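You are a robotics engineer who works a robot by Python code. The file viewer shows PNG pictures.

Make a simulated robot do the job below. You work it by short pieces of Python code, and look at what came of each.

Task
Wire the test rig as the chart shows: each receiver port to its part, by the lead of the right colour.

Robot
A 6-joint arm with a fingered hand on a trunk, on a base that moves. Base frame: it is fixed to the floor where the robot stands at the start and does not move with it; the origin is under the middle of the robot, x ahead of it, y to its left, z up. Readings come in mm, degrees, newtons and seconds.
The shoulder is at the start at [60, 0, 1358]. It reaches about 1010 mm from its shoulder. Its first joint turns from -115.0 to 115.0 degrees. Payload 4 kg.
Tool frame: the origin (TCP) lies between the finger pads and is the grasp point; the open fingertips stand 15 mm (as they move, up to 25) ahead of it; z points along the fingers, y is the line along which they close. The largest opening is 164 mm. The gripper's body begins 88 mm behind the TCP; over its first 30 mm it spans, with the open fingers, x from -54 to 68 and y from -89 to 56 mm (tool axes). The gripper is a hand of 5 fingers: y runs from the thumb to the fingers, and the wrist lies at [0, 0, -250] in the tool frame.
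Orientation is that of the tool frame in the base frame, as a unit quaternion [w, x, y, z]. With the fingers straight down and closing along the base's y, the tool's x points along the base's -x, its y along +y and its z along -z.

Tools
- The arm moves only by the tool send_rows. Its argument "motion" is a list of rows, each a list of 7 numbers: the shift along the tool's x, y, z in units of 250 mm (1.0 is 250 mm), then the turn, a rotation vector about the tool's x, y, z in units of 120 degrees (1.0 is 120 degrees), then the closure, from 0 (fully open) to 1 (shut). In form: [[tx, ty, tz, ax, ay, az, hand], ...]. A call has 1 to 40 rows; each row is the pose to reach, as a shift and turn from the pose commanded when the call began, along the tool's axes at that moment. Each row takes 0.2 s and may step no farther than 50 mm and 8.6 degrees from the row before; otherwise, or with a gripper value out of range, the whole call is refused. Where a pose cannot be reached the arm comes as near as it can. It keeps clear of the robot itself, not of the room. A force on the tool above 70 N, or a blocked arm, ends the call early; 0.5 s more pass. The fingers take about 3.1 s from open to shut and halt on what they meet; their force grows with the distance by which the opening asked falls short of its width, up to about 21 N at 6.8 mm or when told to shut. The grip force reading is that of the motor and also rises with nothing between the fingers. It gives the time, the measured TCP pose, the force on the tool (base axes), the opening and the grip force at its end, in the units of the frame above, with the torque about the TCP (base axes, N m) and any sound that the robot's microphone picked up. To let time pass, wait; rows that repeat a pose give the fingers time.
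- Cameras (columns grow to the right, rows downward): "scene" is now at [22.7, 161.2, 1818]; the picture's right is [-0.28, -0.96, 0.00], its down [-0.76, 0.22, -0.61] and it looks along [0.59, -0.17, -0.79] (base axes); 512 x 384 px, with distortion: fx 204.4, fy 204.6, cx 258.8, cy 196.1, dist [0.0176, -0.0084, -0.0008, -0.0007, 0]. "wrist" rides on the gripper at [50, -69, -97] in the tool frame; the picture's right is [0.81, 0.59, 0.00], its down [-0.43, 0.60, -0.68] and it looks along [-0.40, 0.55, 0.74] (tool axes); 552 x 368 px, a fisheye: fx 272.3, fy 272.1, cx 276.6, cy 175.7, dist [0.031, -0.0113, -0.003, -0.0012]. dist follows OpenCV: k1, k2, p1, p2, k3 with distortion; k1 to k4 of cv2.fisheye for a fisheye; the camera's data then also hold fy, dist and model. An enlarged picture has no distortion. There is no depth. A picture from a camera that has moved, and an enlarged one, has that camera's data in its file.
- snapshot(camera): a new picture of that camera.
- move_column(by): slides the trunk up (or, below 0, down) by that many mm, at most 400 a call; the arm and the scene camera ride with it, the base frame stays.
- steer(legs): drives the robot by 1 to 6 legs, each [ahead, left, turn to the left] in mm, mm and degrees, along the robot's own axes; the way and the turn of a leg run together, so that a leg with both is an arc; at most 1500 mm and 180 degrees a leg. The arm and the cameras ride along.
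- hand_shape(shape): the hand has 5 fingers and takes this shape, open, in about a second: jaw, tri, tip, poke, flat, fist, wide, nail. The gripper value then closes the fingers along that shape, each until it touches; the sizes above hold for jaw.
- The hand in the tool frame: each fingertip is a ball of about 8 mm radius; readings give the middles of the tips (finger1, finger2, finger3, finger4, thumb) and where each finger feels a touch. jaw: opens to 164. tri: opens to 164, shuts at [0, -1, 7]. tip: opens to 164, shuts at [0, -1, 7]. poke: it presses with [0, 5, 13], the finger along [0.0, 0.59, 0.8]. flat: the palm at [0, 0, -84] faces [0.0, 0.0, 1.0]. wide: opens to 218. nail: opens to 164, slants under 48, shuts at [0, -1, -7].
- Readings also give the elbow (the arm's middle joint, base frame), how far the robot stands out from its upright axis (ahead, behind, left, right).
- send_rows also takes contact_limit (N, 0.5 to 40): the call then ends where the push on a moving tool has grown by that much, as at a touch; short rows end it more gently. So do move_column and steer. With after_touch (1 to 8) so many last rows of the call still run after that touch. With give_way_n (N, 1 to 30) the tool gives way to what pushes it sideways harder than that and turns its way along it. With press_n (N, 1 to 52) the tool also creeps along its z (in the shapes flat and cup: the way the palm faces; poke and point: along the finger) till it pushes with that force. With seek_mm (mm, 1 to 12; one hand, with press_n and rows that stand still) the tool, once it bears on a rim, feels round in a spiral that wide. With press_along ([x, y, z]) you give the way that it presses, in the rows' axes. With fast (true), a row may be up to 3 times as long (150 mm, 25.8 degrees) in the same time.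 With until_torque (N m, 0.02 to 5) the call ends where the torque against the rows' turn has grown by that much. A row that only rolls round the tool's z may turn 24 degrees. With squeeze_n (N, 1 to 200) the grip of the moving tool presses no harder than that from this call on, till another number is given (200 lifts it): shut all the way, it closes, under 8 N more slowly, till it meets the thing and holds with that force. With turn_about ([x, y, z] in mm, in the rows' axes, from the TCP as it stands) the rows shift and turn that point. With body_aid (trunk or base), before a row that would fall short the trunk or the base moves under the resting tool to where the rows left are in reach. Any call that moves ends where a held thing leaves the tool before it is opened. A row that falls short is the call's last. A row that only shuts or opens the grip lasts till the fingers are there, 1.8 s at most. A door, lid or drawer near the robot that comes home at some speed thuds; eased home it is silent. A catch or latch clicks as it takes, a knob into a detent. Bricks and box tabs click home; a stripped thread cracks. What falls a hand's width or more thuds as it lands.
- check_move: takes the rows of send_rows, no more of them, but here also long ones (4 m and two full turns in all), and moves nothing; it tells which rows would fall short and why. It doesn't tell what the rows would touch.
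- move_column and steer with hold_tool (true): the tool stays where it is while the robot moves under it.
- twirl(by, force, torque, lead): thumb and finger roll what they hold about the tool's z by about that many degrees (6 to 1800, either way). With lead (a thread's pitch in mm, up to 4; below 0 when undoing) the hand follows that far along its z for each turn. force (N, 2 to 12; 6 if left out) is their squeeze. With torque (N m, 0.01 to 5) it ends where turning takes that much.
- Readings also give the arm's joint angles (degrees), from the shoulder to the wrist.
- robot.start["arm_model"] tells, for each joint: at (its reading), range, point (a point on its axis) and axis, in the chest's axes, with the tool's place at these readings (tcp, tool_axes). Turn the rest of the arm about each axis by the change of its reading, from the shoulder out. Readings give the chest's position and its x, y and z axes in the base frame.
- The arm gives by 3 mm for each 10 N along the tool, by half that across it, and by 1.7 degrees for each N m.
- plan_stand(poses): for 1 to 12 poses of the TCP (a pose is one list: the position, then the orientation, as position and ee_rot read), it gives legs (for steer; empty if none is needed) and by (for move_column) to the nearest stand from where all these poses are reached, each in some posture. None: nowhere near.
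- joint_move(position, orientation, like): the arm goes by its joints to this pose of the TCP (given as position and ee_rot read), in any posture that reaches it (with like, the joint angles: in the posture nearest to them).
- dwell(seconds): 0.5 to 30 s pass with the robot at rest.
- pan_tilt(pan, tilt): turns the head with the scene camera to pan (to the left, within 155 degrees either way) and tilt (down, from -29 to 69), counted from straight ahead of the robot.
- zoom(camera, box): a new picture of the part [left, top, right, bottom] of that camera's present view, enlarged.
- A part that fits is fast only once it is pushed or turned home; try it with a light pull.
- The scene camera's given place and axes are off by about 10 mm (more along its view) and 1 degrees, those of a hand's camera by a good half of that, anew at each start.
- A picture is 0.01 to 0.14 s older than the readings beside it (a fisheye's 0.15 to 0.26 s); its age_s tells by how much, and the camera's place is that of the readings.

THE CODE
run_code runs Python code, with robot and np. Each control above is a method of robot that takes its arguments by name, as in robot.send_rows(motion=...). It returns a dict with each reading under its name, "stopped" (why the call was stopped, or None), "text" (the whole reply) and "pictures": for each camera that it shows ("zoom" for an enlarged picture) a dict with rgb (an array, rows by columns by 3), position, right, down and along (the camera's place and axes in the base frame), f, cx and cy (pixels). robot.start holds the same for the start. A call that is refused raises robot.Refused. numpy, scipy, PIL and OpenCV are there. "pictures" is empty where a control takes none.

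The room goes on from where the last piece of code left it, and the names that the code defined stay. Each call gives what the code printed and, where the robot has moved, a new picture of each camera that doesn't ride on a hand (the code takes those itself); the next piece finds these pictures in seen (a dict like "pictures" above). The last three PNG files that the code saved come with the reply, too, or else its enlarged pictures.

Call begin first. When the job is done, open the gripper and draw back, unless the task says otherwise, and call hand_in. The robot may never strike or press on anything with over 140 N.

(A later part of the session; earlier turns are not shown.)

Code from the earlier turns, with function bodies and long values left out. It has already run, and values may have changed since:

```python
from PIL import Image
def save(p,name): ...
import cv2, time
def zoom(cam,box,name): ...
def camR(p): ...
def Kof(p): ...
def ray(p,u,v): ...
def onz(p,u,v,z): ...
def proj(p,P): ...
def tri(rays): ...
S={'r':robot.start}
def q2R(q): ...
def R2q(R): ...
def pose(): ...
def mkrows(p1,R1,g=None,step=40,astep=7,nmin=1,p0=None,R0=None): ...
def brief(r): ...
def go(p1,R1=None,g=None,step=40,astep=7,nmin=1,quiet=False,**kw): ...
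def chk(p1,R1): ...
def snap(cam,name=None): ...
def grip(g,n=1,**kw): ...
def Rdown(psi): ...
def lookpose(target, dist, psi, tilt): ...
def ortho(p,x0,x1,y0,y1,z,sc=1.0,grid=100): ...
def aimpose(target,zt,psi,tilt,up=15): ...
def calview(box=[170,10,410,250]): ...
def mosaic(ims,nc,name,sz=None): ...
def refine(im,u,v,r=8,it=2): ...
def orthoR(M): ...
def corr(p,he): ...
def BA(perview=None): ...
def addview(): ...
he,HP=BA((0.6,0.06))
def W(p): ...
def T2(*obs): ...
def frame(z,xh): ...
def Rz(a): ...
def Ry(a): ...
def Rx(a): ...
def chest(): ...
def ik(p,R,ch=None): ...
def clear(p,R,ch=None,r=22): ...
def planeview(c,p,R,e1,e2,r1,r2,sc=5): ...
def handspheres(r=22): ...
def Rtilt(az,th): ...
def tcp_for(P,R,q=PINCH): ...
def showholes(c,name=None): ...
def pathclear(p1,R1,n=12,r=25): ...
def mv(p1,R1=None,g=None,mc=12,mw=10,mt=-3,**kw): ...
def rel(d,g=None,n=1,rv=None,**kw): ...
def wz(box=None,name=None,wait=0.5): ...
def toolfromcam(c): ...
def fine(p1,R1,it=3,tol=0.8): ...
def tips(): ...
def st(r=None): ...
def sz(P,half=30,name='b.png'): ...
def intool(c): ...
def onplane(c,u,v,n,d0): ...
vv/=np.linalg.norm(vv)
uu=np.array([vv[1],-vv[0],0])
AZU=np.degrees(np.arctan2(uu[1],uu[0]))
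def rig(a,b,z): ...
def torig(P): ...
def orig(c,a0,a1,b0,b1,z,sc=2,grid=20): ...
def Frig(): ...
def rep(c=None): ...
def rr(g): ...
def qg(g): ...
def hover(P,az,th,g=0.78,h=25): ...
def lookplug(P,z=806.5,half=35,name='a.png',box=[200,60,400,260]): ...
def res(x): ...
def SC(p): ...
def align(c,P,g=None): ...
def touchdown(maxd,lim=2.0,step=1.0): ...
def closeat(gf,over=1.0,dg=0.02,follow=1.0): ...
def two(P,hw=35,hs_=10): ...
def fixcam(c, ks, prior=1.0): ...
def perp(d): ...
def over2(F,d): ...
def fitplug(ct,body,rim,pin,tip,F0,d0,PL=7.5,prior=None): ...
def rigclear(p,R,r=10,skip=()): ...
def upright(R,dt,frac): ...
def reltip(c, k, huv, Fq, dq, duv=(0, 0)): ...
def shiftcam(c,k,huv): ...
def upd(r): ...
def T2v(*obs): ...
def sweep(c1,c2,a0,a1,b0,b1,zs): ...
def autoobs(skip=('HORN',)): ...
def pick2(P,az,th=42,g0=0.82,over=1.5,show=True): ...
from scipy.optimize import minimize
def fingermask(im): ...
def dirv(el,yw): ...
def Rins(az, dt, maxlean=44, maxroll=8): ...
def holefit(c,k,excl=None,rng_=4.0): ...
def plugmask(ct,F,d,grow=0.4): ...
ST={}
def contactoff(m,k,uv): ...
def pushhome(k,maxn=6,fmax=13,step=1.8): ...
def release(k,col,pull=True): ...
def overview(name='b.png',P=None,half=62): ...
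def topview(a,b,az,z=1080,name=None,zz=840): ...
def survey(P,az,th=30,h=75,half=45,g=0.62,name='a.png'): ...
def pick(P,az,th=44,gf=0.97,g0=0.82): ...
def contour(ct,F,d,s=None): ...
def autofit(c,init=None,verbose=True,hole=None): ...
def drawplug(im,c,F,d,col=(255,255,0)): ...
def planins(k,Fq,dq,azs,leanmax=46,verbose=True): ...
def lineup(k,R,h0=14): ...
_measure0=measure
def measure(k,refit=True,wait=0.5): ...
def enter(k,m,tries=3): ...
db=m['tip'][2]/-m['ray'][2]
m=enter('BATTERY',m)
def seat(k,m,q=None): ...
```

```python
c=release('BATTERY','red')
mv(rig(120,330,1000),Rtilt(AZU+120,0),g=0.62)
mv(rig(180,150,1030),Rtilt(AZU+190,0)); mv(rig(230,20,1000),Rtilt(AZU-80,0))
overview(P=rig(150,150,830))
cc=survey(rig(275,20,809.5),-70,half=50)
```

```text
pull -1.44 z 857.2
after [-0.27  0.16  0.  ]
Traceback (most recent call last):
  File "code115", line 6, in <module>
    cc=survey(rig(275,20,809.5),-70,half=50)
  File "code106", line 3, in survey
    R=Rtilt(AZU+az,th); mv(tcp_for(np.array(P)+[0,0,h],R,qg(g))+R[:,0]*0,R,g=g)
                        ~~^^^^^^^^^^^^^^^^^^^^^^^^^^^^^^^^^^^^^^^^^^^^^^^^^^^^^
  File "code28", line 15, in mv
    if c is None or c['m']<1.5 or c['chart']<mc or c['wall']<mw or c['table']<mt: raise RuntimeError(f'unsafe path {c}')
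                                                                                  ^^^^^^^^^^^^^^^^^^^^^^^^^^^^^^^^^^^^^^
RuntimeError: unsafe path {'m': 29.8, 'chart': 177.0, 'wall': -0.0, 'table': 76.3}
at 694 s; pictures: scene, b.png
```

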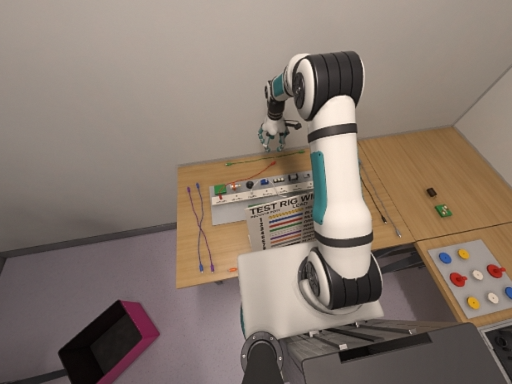

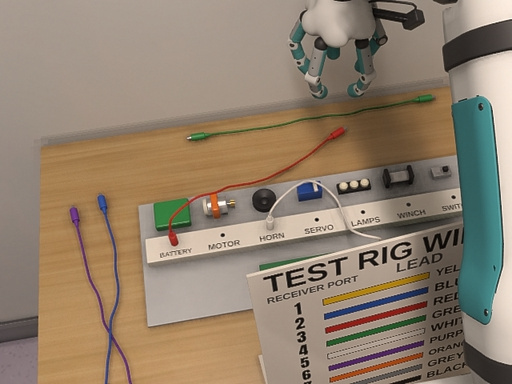

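```python
def survey(P,az,th=30,h=75,half=45,g=0.62,name='a.png',off=(0,0)):
    R=Rtilt(AZU+az,th); grip(g,2); mv(tcp_for(np.array(P)+[0,0,h]+uu*off[0]+vv*off[1],R,qg(g)),R,g=g)
    return lookplug(P,z=809.5,half=half,name=name,box=[190,40,410,260])
cc=survey(rig(275,5,809.5),-65,half=50,g=0.66,off=(-25,10))
```

```text
at 697 s; pictures: scene, a.png
```

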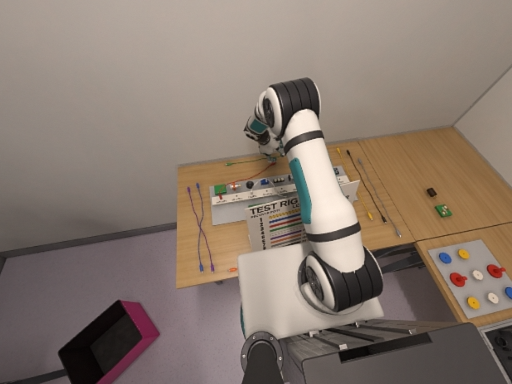

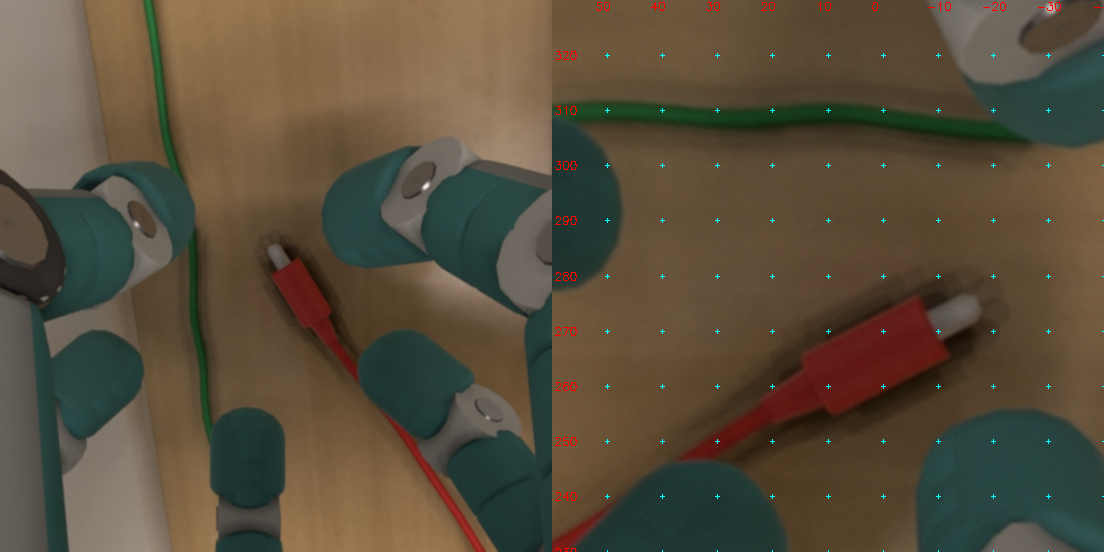

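```python
P=rig(257.3,17,809.5); R=Rtilt(AZU-63,44); print(rigclear(tcp_for(P,R,qg(.97)),R,12))
grip(0.82,2); pick(P,-63); ST['bias']=3.0
R3=planins('3',ST['F'],ST['d'],[-58,-68,-48])
```

```text
[(24.3, 'plate', 9), (26.3, 'servo', 10), (48.6, 'lamps', 10)]
{'q': array([-15.,  71.,  79., -72.,  46., -43.]), 'm': 35.5, 'chart': 140.0, 'wall': 58.0, 'table': -0.1}
touch True tips z [807.7  808.35] [None, [12.9, 25.6, 11.6], [-13.3, 25.9, 12.3], None, None]
mid-P [-0.38 -0.61 -0.89]
tcp [258.42  15.31 818.2 ] F [-0.08 -0.8   0.6 ] f2/3 [9.3 7.2 0.7] [-9.2  7.8  1.4] touch [None, None, [-6.1, 4.8, 5.2], None, None] gap 26.0 ff 21.0 
tcp [259.3   17.36 836.4 ] F [-0.55 -0.59  0.  ] f2/3 [9.1 7.  2.1] [-9.2  7.8  1.4] touch [None, None, [-5.7, 4.4, 4.6], None, None] gap 26.0 ff 20.9 
fit pinch [0.96 8.83 2.57] elev,yaw [42.53  0.6 ] F [  1.27 -13.28  22.85] inliers 34
plan cost,az,lean,roll,tilt,m,chart,rig [  2.8 -58.   46.    0.    1.6   8.   94.    5.2] (5.2, 'recv', 24)
at 709 s; pictures: scene, a.png
```

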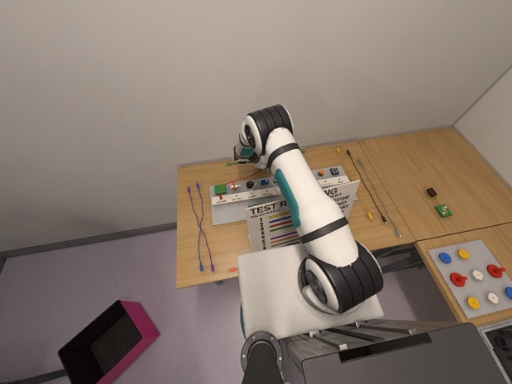

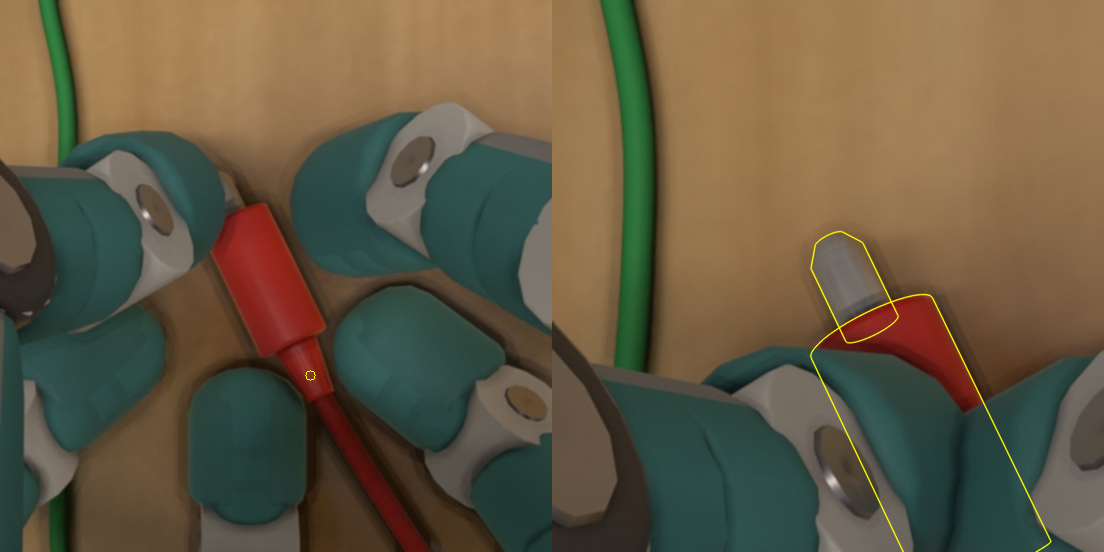

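```python
st()
def tipclear(k,R,F):
    p=HP[k]-R@F; T=np.array(S['r']['fingertips'])@R.T+p; return (T[:,2]-8-825.8).round(1)
for lean in (46,42,38,34):
    R=Rtilt(AZU-58,-lean); print(lean,tipclear('3',R,ST['F']),np.degrees(np.arccos(-(R@ST['d'])[2])).round(1),clear(HP['3']-R@ST['F'],R,r=14),rigclear(HP['3']-R@ST['F'],R,14))
```

```text
pos [901.1, 170.0, 836.4] F [-0.4, -0.7, 0.0] gap 26.0 ff 20.9 
 tips [[5.9, -2.9, -1.5], [9.1, 7.0, 2.1], [-9.2, 7.8, 1.4], [-6.3, -3.3, -0.4], [-0.6, -12.0, 1.0]] 
 touch [None, None, [-5.7, 4.4, 4.6], None, None] 
46 [16.4 21.  22.1 15.3  8.1] 1.6 {'q': array([  12.,   61.,   99.,   35.,   61., -164.]), 'm': 8.0, 'chart': 90.0, 'wall': 207.0, 'table': 28.3} [(2.3, 'recv', 24), (4.4, 'plug5', 3), (19.1, 'rail', 27)]
42 [17.  21.  22.  16.   9.1] 5.5 {'q': array([  11.,   58.,  102.,   35.,   57., -163.]), 'm': 8.6, 'chart': 90.0, 'wall': 214.0, 'table': 29.1} [(3.1, 'recv', 24), (8.9, 'plug5', 3), (23.3, 'rail', 27)]
38 [17.6 20.8 21.9 16.5 10. ] 9.5 {'q': array([  10.,   56.,  105.,   35.,   52., -163.]), 'm': 9.5, 'chart': 90.0, 'wall': 222.0, 'table': 29.8} [(3.8, 'recv', 24), (13.3, 'plug5', 3), (24.8, 'plate', 24)]
34 [18.  20.5 21.6 16.9 10.8] 13.5 {'q': array([   8.,   54.,  108.,   35.,   48., -161.]), 'm': 10.6, 'chart': 89.0, 'wall': 231.0, 'table': 30.5} [(4.5, 'recv', 24), (17.8, 'plug5', 3), (25.5, 'plate', 24)]
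at 709 s; pictures: none, as the robot has not moved
```

```python
R3=Rtilt(AZU-58,-43)
mv(rig(230,70,910),Rtilt(AZU-63,25),astep=6)
mv(rig(130,90,985),Rtilt(AZU-60,-10),astep=6)
mv(rig(10,75,945),R3,astep=6)
m=lineup('3',R3); overview(P=rig(90,150,830))
```

```text
tip [18.82  8.54 15.5 ] neck [-2.13  7.15 48.37] face_z 23.1 x [ -0.33   6.54   7.43  29.92 -28.5 ] inl 11 hole 93 sh 0.8 F [ 0.47 -0.62  0.  ]
tip [-13.16 -16.38   2.5 ] neck [-15.81 -10.38  40.95] face_z 11.4 x [-0.98  3.82  0.78 37.25  1.17] inl 16 hole 61 sh 0.4 F [ 0.15 -0.24 -0.5 ]
at 720 s; pictures: scene, a.png, b.png
```

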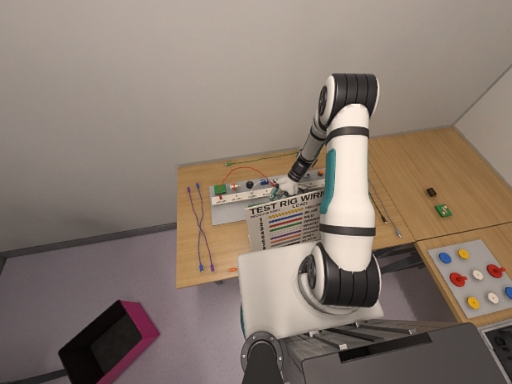

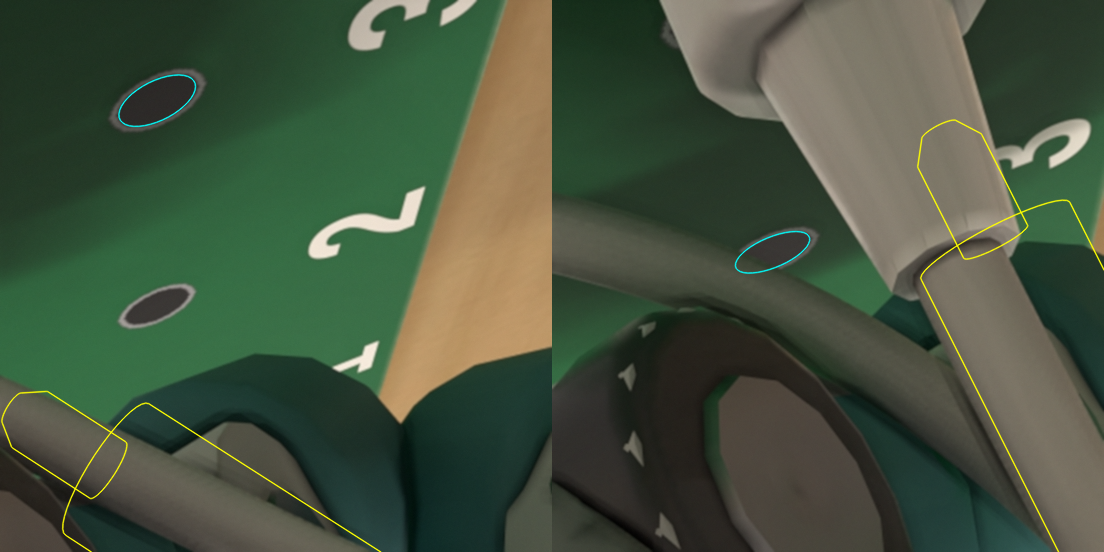

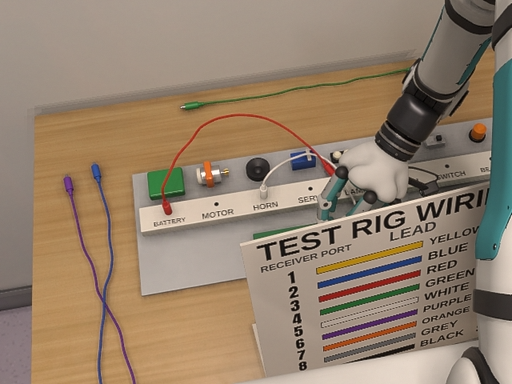

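```python
st()
rel([0,0,25],n=5); rel([0,0,70],n=7); print(Frig())
mv(rig(100,-20,1040),Rtilt(AZU-70,0),g=0.0)
cA=topview(110,60,-90,z=1030)
Image.fromarray(orig(cA,-60,280,-100,280,826,2)).save('a.png'); overview(P=rig(110,120,830),half=40)
```

```text
pos [623.6, 151.5, 863.6] F [0.2, -0.2, -0.5] gap 4.3 ff 0.0 
 tips [[10.9, -2.8, 7.4], [6.8, 10.2, 7.2], [-7.3, 9.5, 8.4], [-11.0, -2.8, 7.9], [-0.6, -11.9, 8.5]] 
 touch None 
[ 0.29 -0.07  0.3 ]
at 727 s; pictures: scene, a.png, b.png
```

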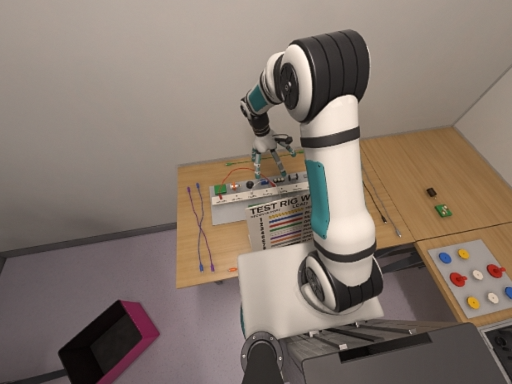

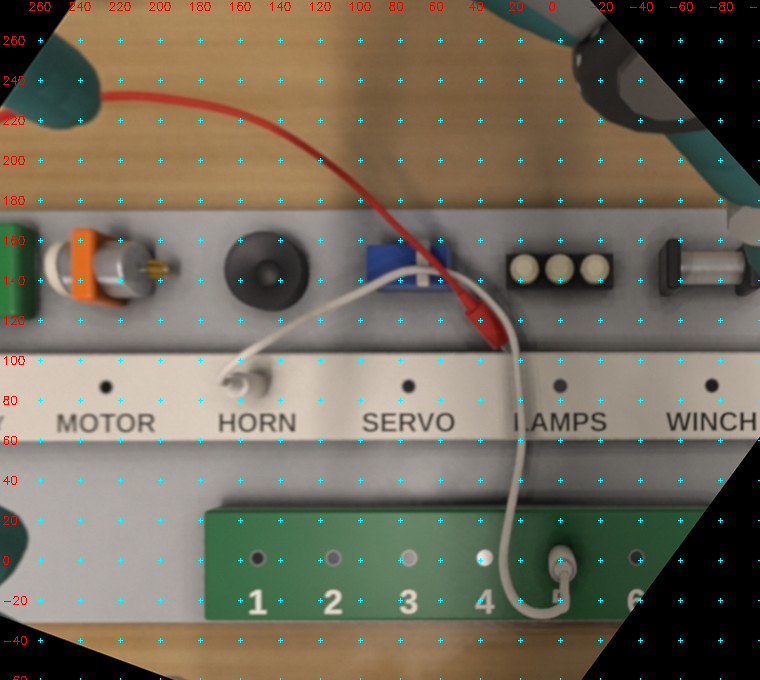

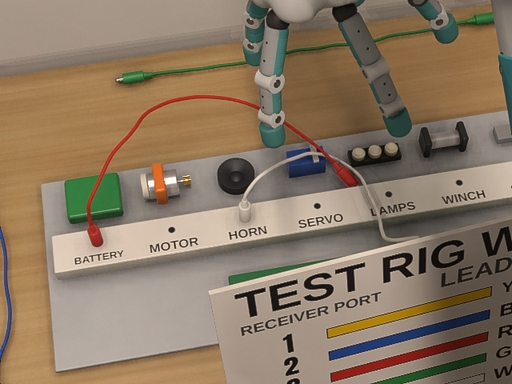

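```python
def viewat(P,az,z=950,half=60,tilt=0,g=0.0):
    p,R=aimpose(np.array(P,float),z,AZU+az-90,tilt,up=14); mv(p,R,g=g)
    c=W(snap('wrist')); u,v=proj(c,P).round().astype(int).tolist(); v=max(v,half)
    return wz([u-half,v-half,u+half,v+half])
Pp=rig(140,60,835)
cA=viewat(Pp,-100,z=965,half=70)
mv(rig(130,60,1000),Rtilt(AZU+180,0))
cB=viewat(Pp,125,z=965,half=70)
mosaic([cA['rgb'],cB['rgb']],2,'a.png')
```

```text
at 734 s; pictures: scene, a.png
```

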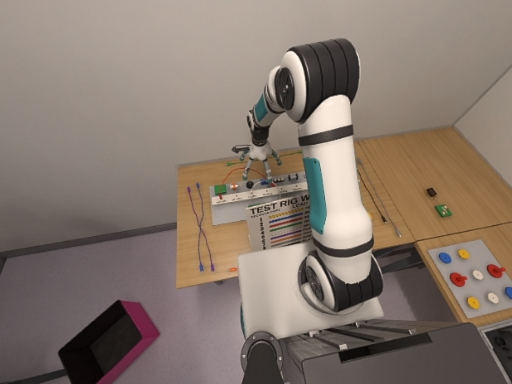

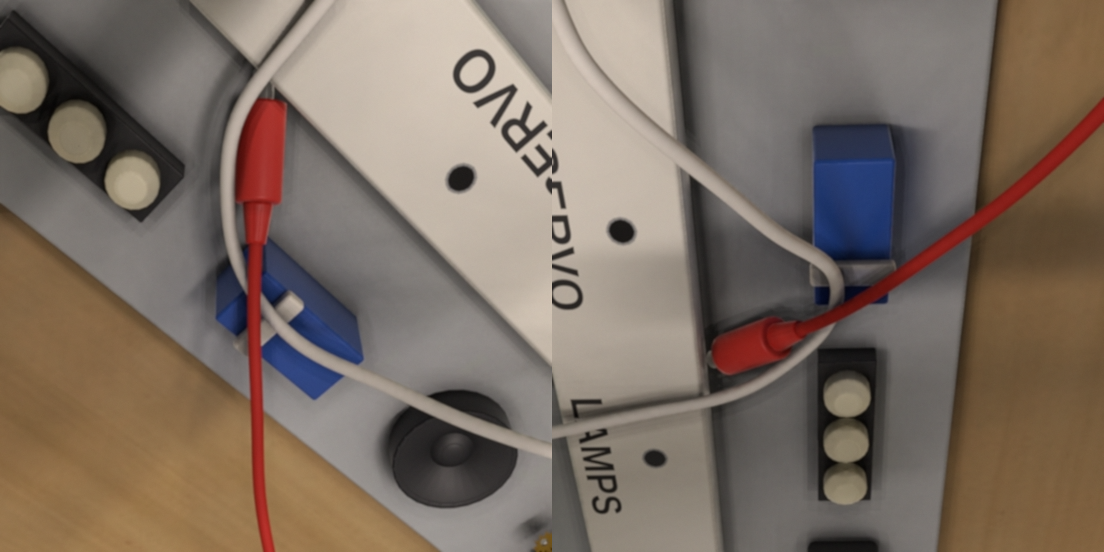

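```python
def curve3d(cA,pa,cB,pb):
    pb=np.array(pb,float); Q=np.vstack([pb[i]+(pb[i+1]-pb[i])*np.linspace(0,1,30)[:,None] for i in range(len(pb)-1)]); RB_=[ray(cB,*q) for q in Q]; out=[]
    for a in pa:
        ra=ray(cA,*a); sol=[tri([ra,rb]) for rb in RB_]; j=int(np.argmin([s_[1][0] for s_ in sol])); out.append([*torig(sol[j][0]),sol[j][1][0]])
    return np.array(out)
print('neck',T2v((cA,256,243),(cB,253,328)),'rear',T2v((cA,259,198),(cB,223,337)),'front',T2v((cA,268,102),(cB,168,357)))
print(curve3d(cA,[(255,280),(254,330),(255,390),(259,460),(263,520)],cB,[(253,328),(300,302),(370,255),(450,203),(500,157),(551,102)]))
print(curve3d(cA,[(230,150),(229,200),(238,262),(265,308),(310,350),(380,384)],cB,[(2,432),(90,413),(180,397),(235,365),(278,325),(287,290),(265,257),(200,210),(110,142),(40,70)]))
```

```text
neck (array([134.37,  48.42, 830.37]), array([1.3, 1.3])) rear (array([126.3 ,  42.27, 825.24]), array([0.8, 0.8])) front (array([109.6 ,  29.59, 815.84]), array([0.5, 0.5]))
[[138.25  53.44 836.96   0.07]
 [147.29  61.72 841.22   0.02]
 [158.5   72.94 845.73   0.03]
 [171.01  86.58 852.81   0.04]
 [182.82  99.69 858.08   0.02]]
[[120.83  27.98 828.04   0.01]
 [129.28  35.6  831.07   0.03]
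 [138.32  47.38 835.22   0.01]
 [137.35  55.71 849.77   0.04]
 [139.8   74.89 845.1    0.  ]
 [129.94  89.57 856.46   0.03]]
at 734 s; pictures: none, as the robot has not moved
```

```python
def cordpick(Pc,az,th,deep=3.5,g0=0.80,gf=0.975):
    R=Rtilt(AZU+az,th); Pc=np.array(Pc,float); print(clear(tcp_for(Pc,R,qg(g0)),R),rigclear(tcp_for(Pc-[0,0,deep],R,qg(g0)),R,24))
    mv(tcp_for(Pc+[0,0,70],R,qg(g0)),R,g=g0); mv(tcp_for(Pc+[0,0,18],R,qg(g0)),R)
    c=wz([200,60,400,260]); im=c['rgb'].copy(); cv2.circle(im,tuple(proj(c,Pc).astype(int).tolist()),5,(255,255,0),1)
    for i in range(2):
        p,R_=toolfromcam(c); p=(p+pose()[0])/2; d=Pc-[0,0,deep]-(p+R_@qg(g0)); 
        if i==0: rel([d[0],d[1],0]); rel([0,0,d[2]],n=8,contact_limit=4)
        elif np.linalg.norm(d)>1.5: rel(d,contact_limit=4)
        c=wz([220,80,380,240])
    im0=c['rgb'].copy(); cv2.circle(im0,tuple(proj(c,Pc).astype(int).tolist()),5,(255,255,0),1); print(torig(tips()[1:3]))
    mosaic([im,im0],2,'a.png')
mv(rig(170,90,1000),Rtilt(AZU+200,0),g=0.8)
cordpick(rig(177,93,855.4),-132,18)
```

```text
{'q': array([-11.,  61.,  79., -13.,  55., -29.]), 'm': 26.1, 'chart': 179.0, 'wall': 89.0, 'table': 47.5} [(8.2, 'servo', 6), (33.8, 'horn', 6), (38.5, 'plate', 6)]
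[[165.34 102.65 853.29]
 [186.44  84.69 852.35]]
at 744 s; pictures: scene, a.png
```

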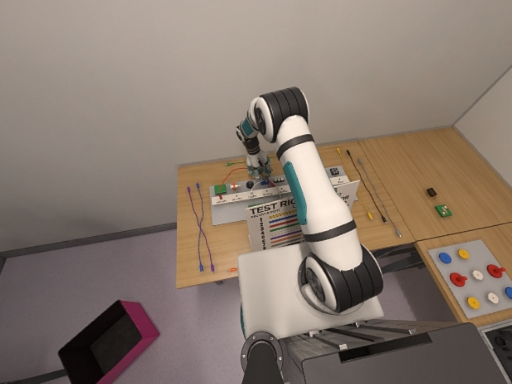

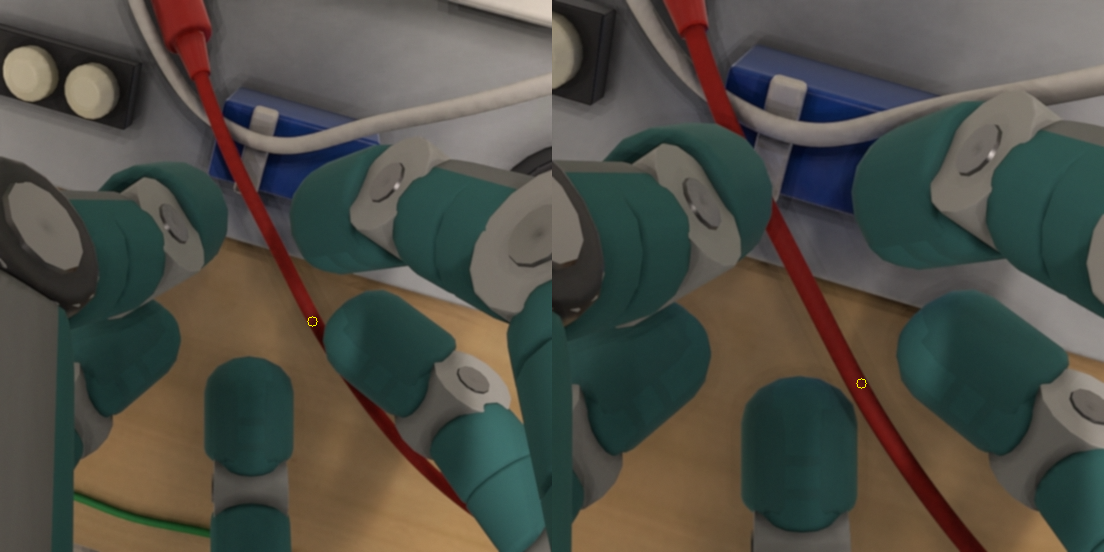

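```python
closeat(0.98,over=0); upd(robot.dwell(seconds=0.5)); rep()
rel(uu*10+vv*8+[0,0,40],n=8); c1=wz([200,30,400,230]); rel(uu*10+vv*5+[0,0,45],n=8); c2=wz([200,30,400,230]); rep()
mosaic([c1['rgb'],c2['rgb']],2,'a.png'); overview(P=rig(150,100,860),half=35)
```

```text
tcp [171.65  89.62 861.  ] F [-0.26 -0.25  0.5 ] f2/3 [6.9 9.  8.1] [-6.9  8.1  7.4] touch None gap 3.2 ff 0.0 
tcp [193.48 101.26 945.6 ] F [-0.03 -1.02  0.6 ] f2/3 [6.6 8.2 6.7] [-6.4  7.8  7. ] touch None gap 3.4 ff 0.0
at 753 s; pictures: scene, a.png, b.png
```

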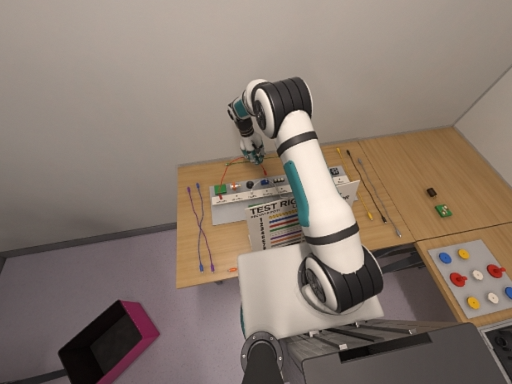

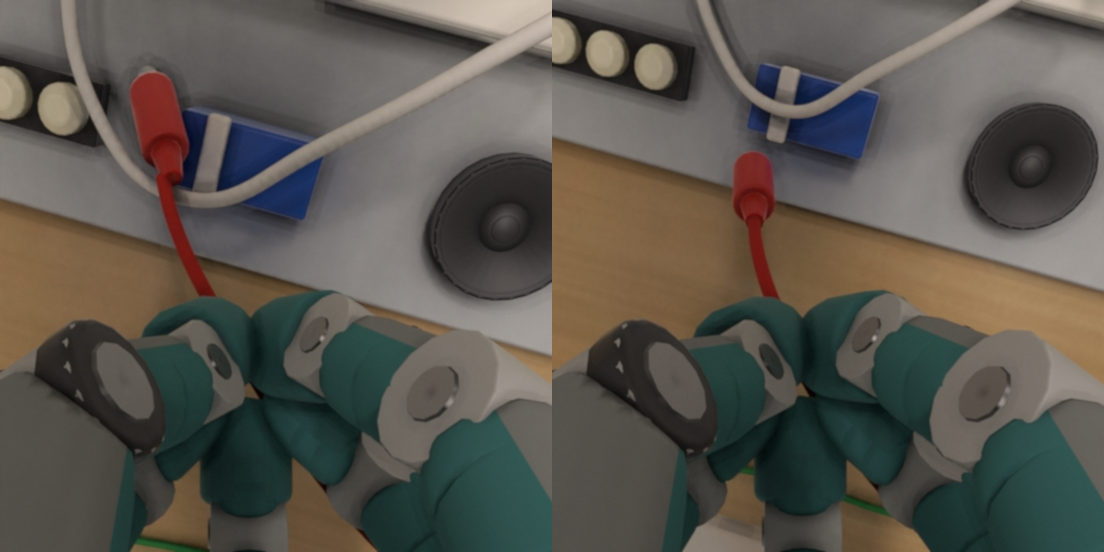

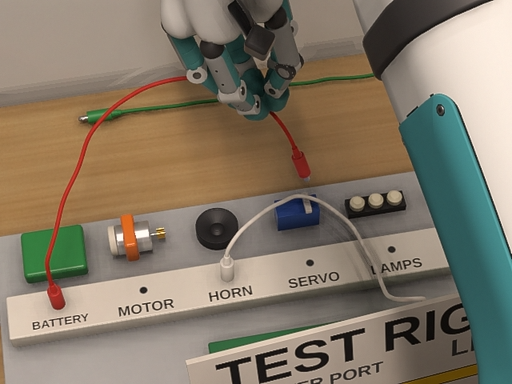

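```python
Rl=Rtilt(AZU-88,35); q_=qg(0.98)
mv(tcp_for(rig(240,95,915),Rl,q_),Rl,step=15,astep=5)
mv(tcp_for(rig(240,100,860),Rl,q_),Rl,step=10)
mv(tcp_for(rig(238,125,817),Rl,q_),Rl,step=8)
c1=wz([200,30,400,230]); grip(0.8,3); rel([0,0,50],n=5)
cc=survey(rig(240,45,809.5),-88,half=50,g=0.66,off=(0,5))
```

```text
at 766 s; pictures: scene, a.png
```

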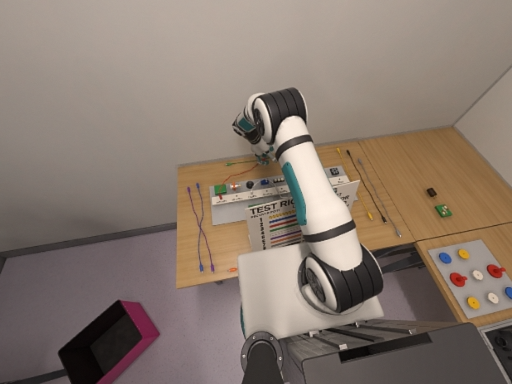

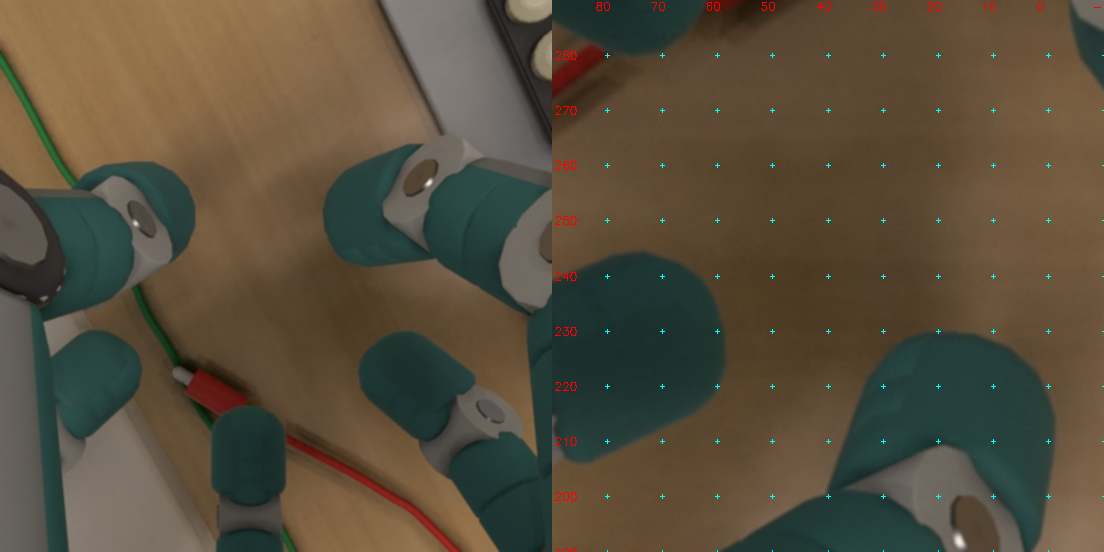

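```python
cc=survey(rig(290,65,809.5),-58,half=40,g=0.68,off=(-25,10),th=35)
for az in (-58,): 
    P=rig(283,76,809.5); R=Rtilt(AZU+az,44); print(clear(tcp_for(P,R,qg(.82)),R,r=22),rigclear(tcp_for(P,R,qg(.97)),R,12))
```

```text
{'q': array([-18.,  74.,  71., -68.,  47., -50.]), 'm': 34.4, 'chart': 131.0, 'wall': 23.0, 'table': 1.3} [(37.7, 'plate', 10), (43.3, 'horn', 10), (51.1, 'motor', 30)]
at 769 s; pictures: scene, a.png
```

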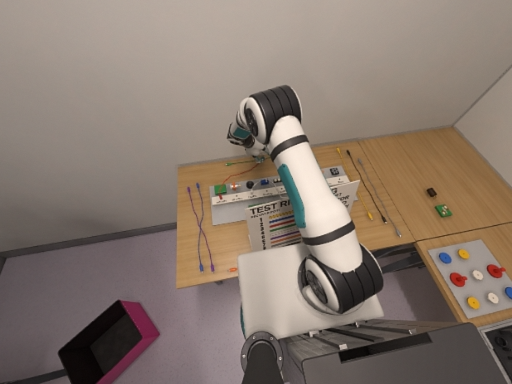

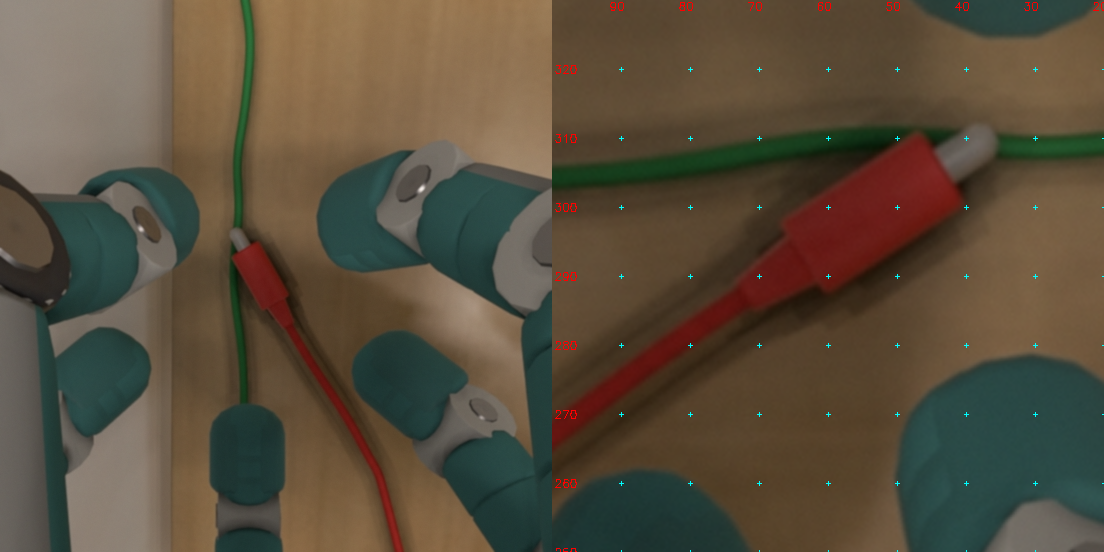

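```python
def held(msg=''):
    r=S['r']; t=np.array(r['fingertips']); print(msg,'gap',r['finger_gap'],'ff',r['finger_force'],'f2',t[1],'f3',t[2])
def look_held(name=None):
    c=wz([232,82,318,168],wait=0.5); F,d,x,inl=autofit(c,ST.get('x'),False); held(f'fit {x} inl {inl}')
    im=drawplug(c['rgb'].copy(),intool(c),F,d)
    if name: Image.fromarray(im).save(name)
    return F,d,x,inl,im
def carry(p,R,**kw):
    kw.setdefault('astep',6); kw.setdefault('step',35); r=mv(p,R,**kw); held(f'at {torig(pose()[0])}')
    if r['stopped']: raise RuntimeError(r['stopped'])
    if ST.get('ff0',0)>4 and S['r']['finger_force']<1 and S['r']['finger_gap']<ST['gap0']-2: raise RuntimeError('lost?')
def lineup(k,R,h0=14):
    carry(HP[k]+[0,0,h0]-R@(ST['F']+9*ST['d']),R,step=30); F0=ST['F'].copy()
    m=measure(k)
    if ST['inl']<22 or np.linalg.norm(ST['F']-F0)>7 or m['hs']<30:
        Image.fromarray(m['im']).save('a.png'); raise RuntimeError('doubtful fit')
    rel(-m['tip']+[0,0,4],n=4); m2=measure(k)
    mosaic([m['im'],m2['im']],2,'a.png'); return m2
def pinchpt(rear,front,back=8.5):
    r_=np.array(rear,float); d=np.array(front,float)-r_; d/=np.linalg.norm(d); q=r_-back*d
    return rig(q[0],q[1],809.5),float(np.degrees(np.arctan2(d[1],d[0])))
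def pickplug(rear,front,back=8.5,daz=0,g0=0.83,th=44,gf=0.97):
    P,az=pinchpt(rear,front,back); print('pinch',torig(P),'az',az); R=Rtilt(AZU+az+daz,th); print(rigclear(tcp_for(P,R,qg(gf)),R,12))
    grip(g0,2); pick(P,az+daz,th=th,g0=g0,gf=gf); ST['bias']=3.0; ST['ff0']=S['r']['finger_force']; ST['gap0']=S['r']['finger_gap']; print(S['r']['fingertips'])
pickplug((292.8,63.3),(305.7,43.2),g0=0.85)
```

```text
pinch [288.21  70.45 809.5 ] az -57.30801581742797
[(41.0, 'plate', 10), (48.5, 'horn', 10), (55.6, 'servo', 10)]
{'q': array([-18.,  75.,  71., -69.,  46., -50.]), 'm': 34.9, 'chart': 126.0, 'wall': 31.0, 'table': -0.1}
touch True tips z [810.61 810.85] [None, [11.9, 23.6, 11.8], [-11.4, 24.5, 11.6], None, None]
mid-P [0.76 0.33 0.01]
tcp [288.98  70.71 819.7 ] F [-0.53 -0.08  3.1 ] f2/3 [8.4 9.3 3.6] [-7.3  8.8  4.3] touch [None, [17.4, 30.6, -3.2], None, None, None] gap 11.9 ff 4.6 
tcp [289.47  70.6  835.8 ] F [ 0.52 -0.43  1.  ] f2/3 [ 7.6 11.   7.4] [-6.8 10.2  6.9] touch None gap 5.2 ff 0.1 
fit pinch [-0.1  12.23 12.5 ] elev,yaw [46.6   0.14] F [-0.03 -8.38 34.29] inliers 31
[[10.3, -2.9, 7.6], [7.6, 11.0, 7.4], [-6.8, 10.2, 6.9], [-10.1, -3.5, 6.8], [0.3, -13.1, 8.0]]
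at 781 s; pictures: scene, a.png
```

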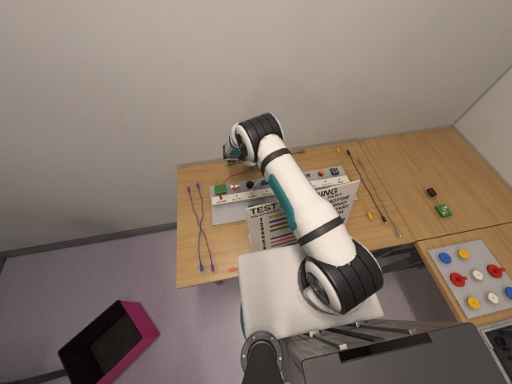

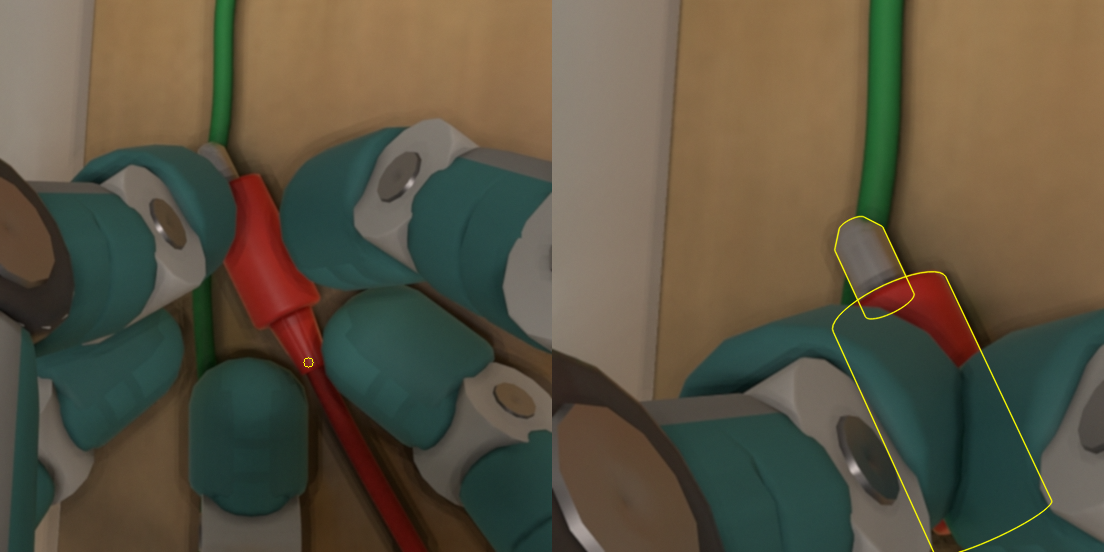

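```python
c1=wz([220,80,380,240],wait=0); rel([0,0,12],n=4); c2=wz([220,80,380,240]); held(); mosaic([c1['rgb'],c2['rgb']],2,'a.png')
```

```text
gap 5.1 ff 0.1 f2 [7.6 9.5 6.8] f3 [-6.8 10.2  6.9]
at 782 s; pictures: scene, a.png
```

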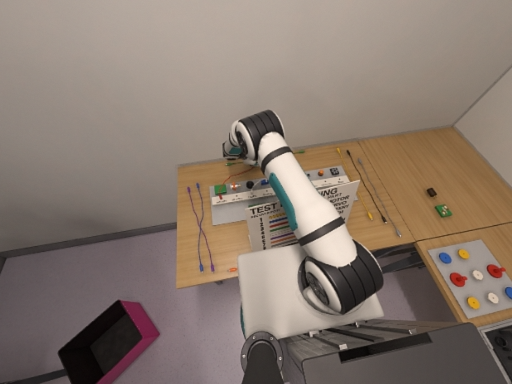

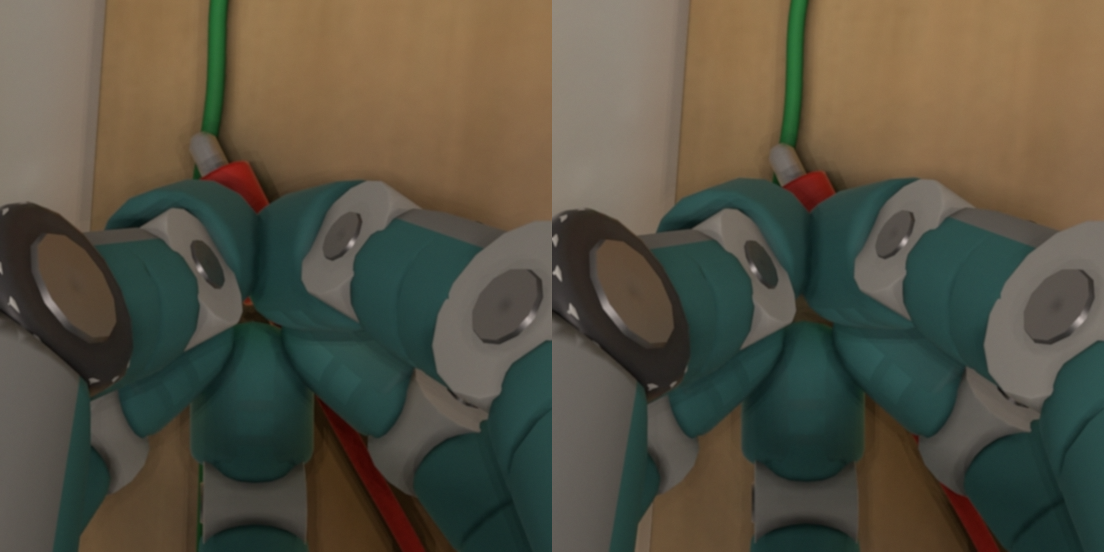

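```python
cc=survey(rig(290,65,809.5),-58,half=40,g=0.68,off=(-25,10),th=35)
```

```text
at 785 s; pictures: scene, a.png
```

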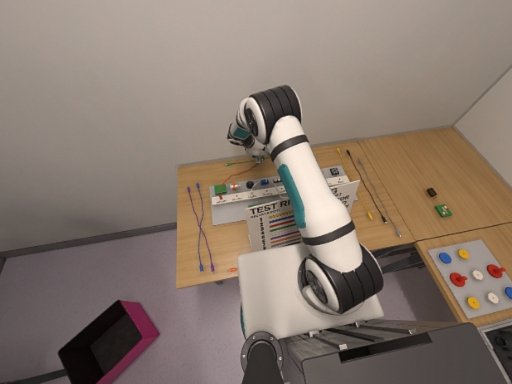

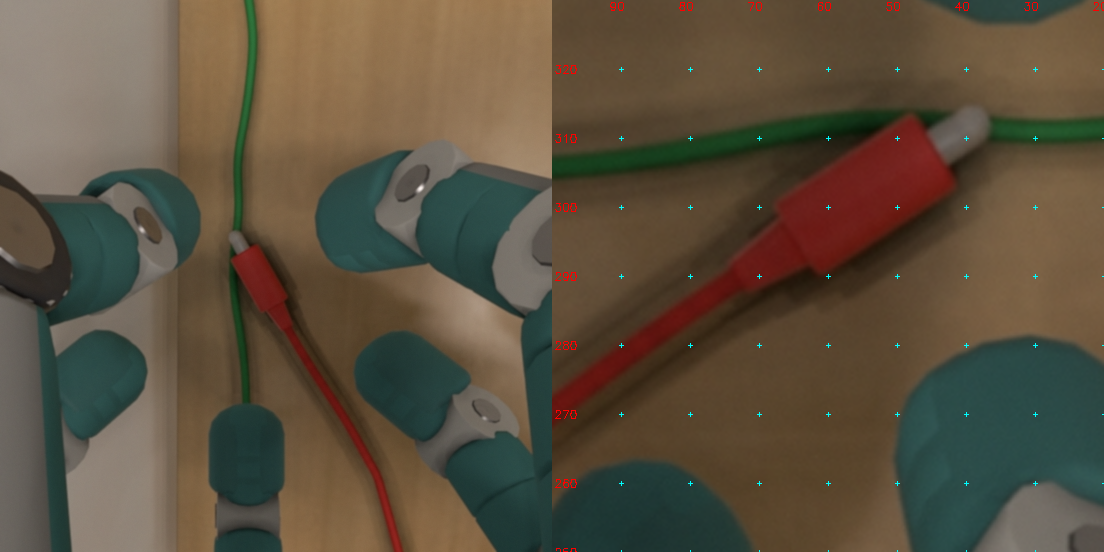

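```python
def lyingfit(c,rear0,az0,z=809.5,rng_=4):
    im=c['rgb']; D=(rear0-c['position'])@c['along']; sc=c['f']/D
    fm=cv2.dilate(fingermask(im),np.ones((int(sc*0.7)|1,)*2,np.uint8)); L=im.astype(np.float32)/18
    def pts(x):
        a=np.radians(az0+x[2]); d=np.array([np.cos(a),np.sin(a),0]); Rr=np.array([rear0[0]+x[0],rear0[1]+x[1],z]); w=Rr-c['position']
        n=np.cross(d,w); n/=np.linalg.norm(n); m=np.cross(n,d); m*=np.sign(m@w); P=[];N=[]
        for sg in (1,-1):
            for t in np.linspace(1.5,23,10): P.append(Rr+d*t+sg*6*n); N.append(sg*n)
            for t in (2,4,6,8): P.append(Rr-d*t+sg*(4.0-t*0.17)*n); N.append(sg*n)
            for t in (26,28,30): P.append(Rr+d*t+sg*2.58*n); N.append(sg*n)
            for an in np.radians([48,58,68,78]):
                e=sg*np.sin(an)*n+np.cos(an)*m*np.sign(w@d); P.append(Rr+0.3*d+5.8*e); N.append(-d)
            for an in np.radians([10,30,48,62,75]):
                e=sg*np.sin(an)*n-np.cos(an)*m*np.sign((w+24*d)@d); P.append(Rr+24*d+6*e); N.append(d)
        P=np.array(P);N=np.array(N); uv=proj(c,P); nv=proj(c,P+0.5*N)-uv; return uv,nv/np.linalg.norm(nv,axis=1)[:,None],Rr,d
    def mk(sig):
        b=cv2.GaussianBlur(L,(0,0),sig); gx,gy=cv2.Sobel(b,cv2.CV_32F,1,0)*sig/8,cv2.Sobel(b,cv2.CV_32F,0,1)*sig/8
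        def score(x):
            uv,nv,_,_=pts(x); i=np.clip(uv.round().astype(int),0,551); ok=fm[i[:,1],i[:,0]]==0
            g=np.linalg.norm(gx[i[:,1],i[:,0]]*nv[:,:1]+gy[i[:,1],i[:,0]]*nv[:,1:],axis=1); t=np.linalg.norm(gx[i[:,1],i[:,0]]*nv[:,1:]-gy[i[:,1],i[:,0]]*nv[:,:1],axis=1)
            return -(np.tanh(np.maximum(0,g-0.5*t)/0.6)*ok).sum()+0.3*(x[0]**2+x[1]**2)/rng_**2
        return score
    s1=mk(sc*0.35); rg=np.random.default_rng(1); cand=rg.normal(size=(900,3))*[rng_*0.6,rng_*0.6,5]; sv=[s1(x) for x in cand]; s2=mk(max(1,sc*0.18))
    out=[minimize(s1,x,method='Nelder-Mead',options=dict(initial_simplex=np.vstack([x,x+np.diag([0.7,0.7,2])]),maxfev=120)) for x in cand[np.argsort(sv)[:5]]]
    x=min(out,key=lambda o:o.fun).x; o=minimize(s2,x,method='Nelder-Mead',options=dict(initial_simplex=np.vstack([x,x+np.diag([0.3,0.3,1])]),maxfev=120))
    _,_,Rr,d=pts(o.x); return Rr,d,-o.fun
def pickplug(rear,front,back=6.3,daz=0,g0=0.81,th=44,gf=0.97,lift=18):
    P,az=pinchpt(rear,front,back); R=Rtilt(AZU+az+daz,th); cl=clear(tcp_for(P,R,qg(gf)),R,r=12); print('pinch',torig(P),'az',round(az,1),cl,rigclear(tcp_for(P,R,qg(gf)),R,12))
    assert cl and cl['m']>2 and cl['chart']>15 and cl['wall']>8
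    grip(g0,2); mv(tcp_for(P+[0,0,20],R,qg(g0)),R)
    c=wz([200,60,400,260]); p,R_=toolfromcam(c); p=(p+pose()[0])/2; d=P-(p+R_@qg(g0)); rel([d[0],d[1],d[2]+6],n=2)
    stp=touchdown(14,2.0); tz=tips()[1:3,2]; tc=S['r'].get('touch'); print('touch',bool(stp),tz,tc)
    if not tc or tc[1] is None or tc[2] is None:
        stp=touchdown(4,1.5); tz=tips()[1:3,2]; tc=S['r'].get('touch'); print('again',bool(stp),tz,tc)
    r0=rig(rear[0],rear[1],809.5)
    for it in range(3):
        c=wz([220,80,380,240],wait=0 if it==0 else 0.5); p,R_=toolfromcam(c); mid=p+R_@qg(g0)
        Rr,d,sc=lyingfit(c,r0,AZU+az,z=mid[2]+0.8); e=Rr-back*d-mid; e[2]=0; lat=e@np.array([-d[1],d[0],0]); ax=e@d
        im0=drawplug(c['rgb'].copy(),c,Rr+24*d,d); cv2.circle(im0,tuple(proj(c,mid).astype(int).tolist()),4,(255,255,0),1)
        print(f'fit score {sc:.0f} along {ax:.1f} lateral {lat:.1f} az {np.degrees(np.arctan2(d[1],d[0]))-AZU:.0f} mid z {mid[2]:.1f}')
        if sc<14 or np.linalg.norm(e)>7 or tz.mean()>812: Image.fromarray(im0).save('a.png'); raise RuntimeError('check the picture')
        if abs(ax)<0.9 and abs(lat)<1.5 or it==2: break
        rel(e+[0,0,1.5]); touchdown(4,1.5,0.7); tz=tips()[1:3,2]
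    closeat(gf,over=1.0,dg=0.021); upd(robot.dwell(seconds=0.5)); held('closed')
    rel([0,0,lift],n=5); ST['x']=None; F,d,x,inl,im=look_held(); ST.update(F=F,d=d,x=x,inl=inl,bias=3.0,ff0=S['r']['finger_force'],gap0=S['r']['finger_gap']); print('F',F,S['r']['fingertips'])
    mosaic([im0,im],2,'a.png')
pickplug((294.2,63.8),(307,43.9),g0=0.83)
```

```text
pinch [290.79  69.1  809.5 ] az -57.3 {'q': array([-18.,  75.,  70., -69.,  46., -50.]), 'm': 35.1, 'chart': 126.0, 'wall': 29.0, 'table': -0.1} [(43.0, 'plate', 10), (51.2, 'horn', 10), (57.6, 'servo', 10)]
touch True [809.5  809.59] [None, [11.3, 24.3, 11.8], [-11.7, 24.9, 10.7], None, None]
fit score 33 along 1.5 lateral 1.0 az -57 mid z 809.3
fit score 35 along 0.3 lateral -1.0 az -57 mid z 809.2
closed gap 22.8 ff 20.7 f2 [5.7 5.3 1.2] f3 [-9.7  8.7  3. ]
fit [  0.19   9.63   9.48  43.29 -19.62] inl 13 gap 22.8 ff 21.7 f2 [5.7 5.3 1.2] f3 [-9.7  8.7  3. ]
F [ -9.88 -10.94  28.85] [[8.3, -4.4, 0.0], [5.7, 5.3, 1.2], [-9.7, 8.7, 3.0], [-6.6, -2.2, -2.1], [-0.5, -11.1, 1.6]]
at 800 s; pictures: scene, a.png
```

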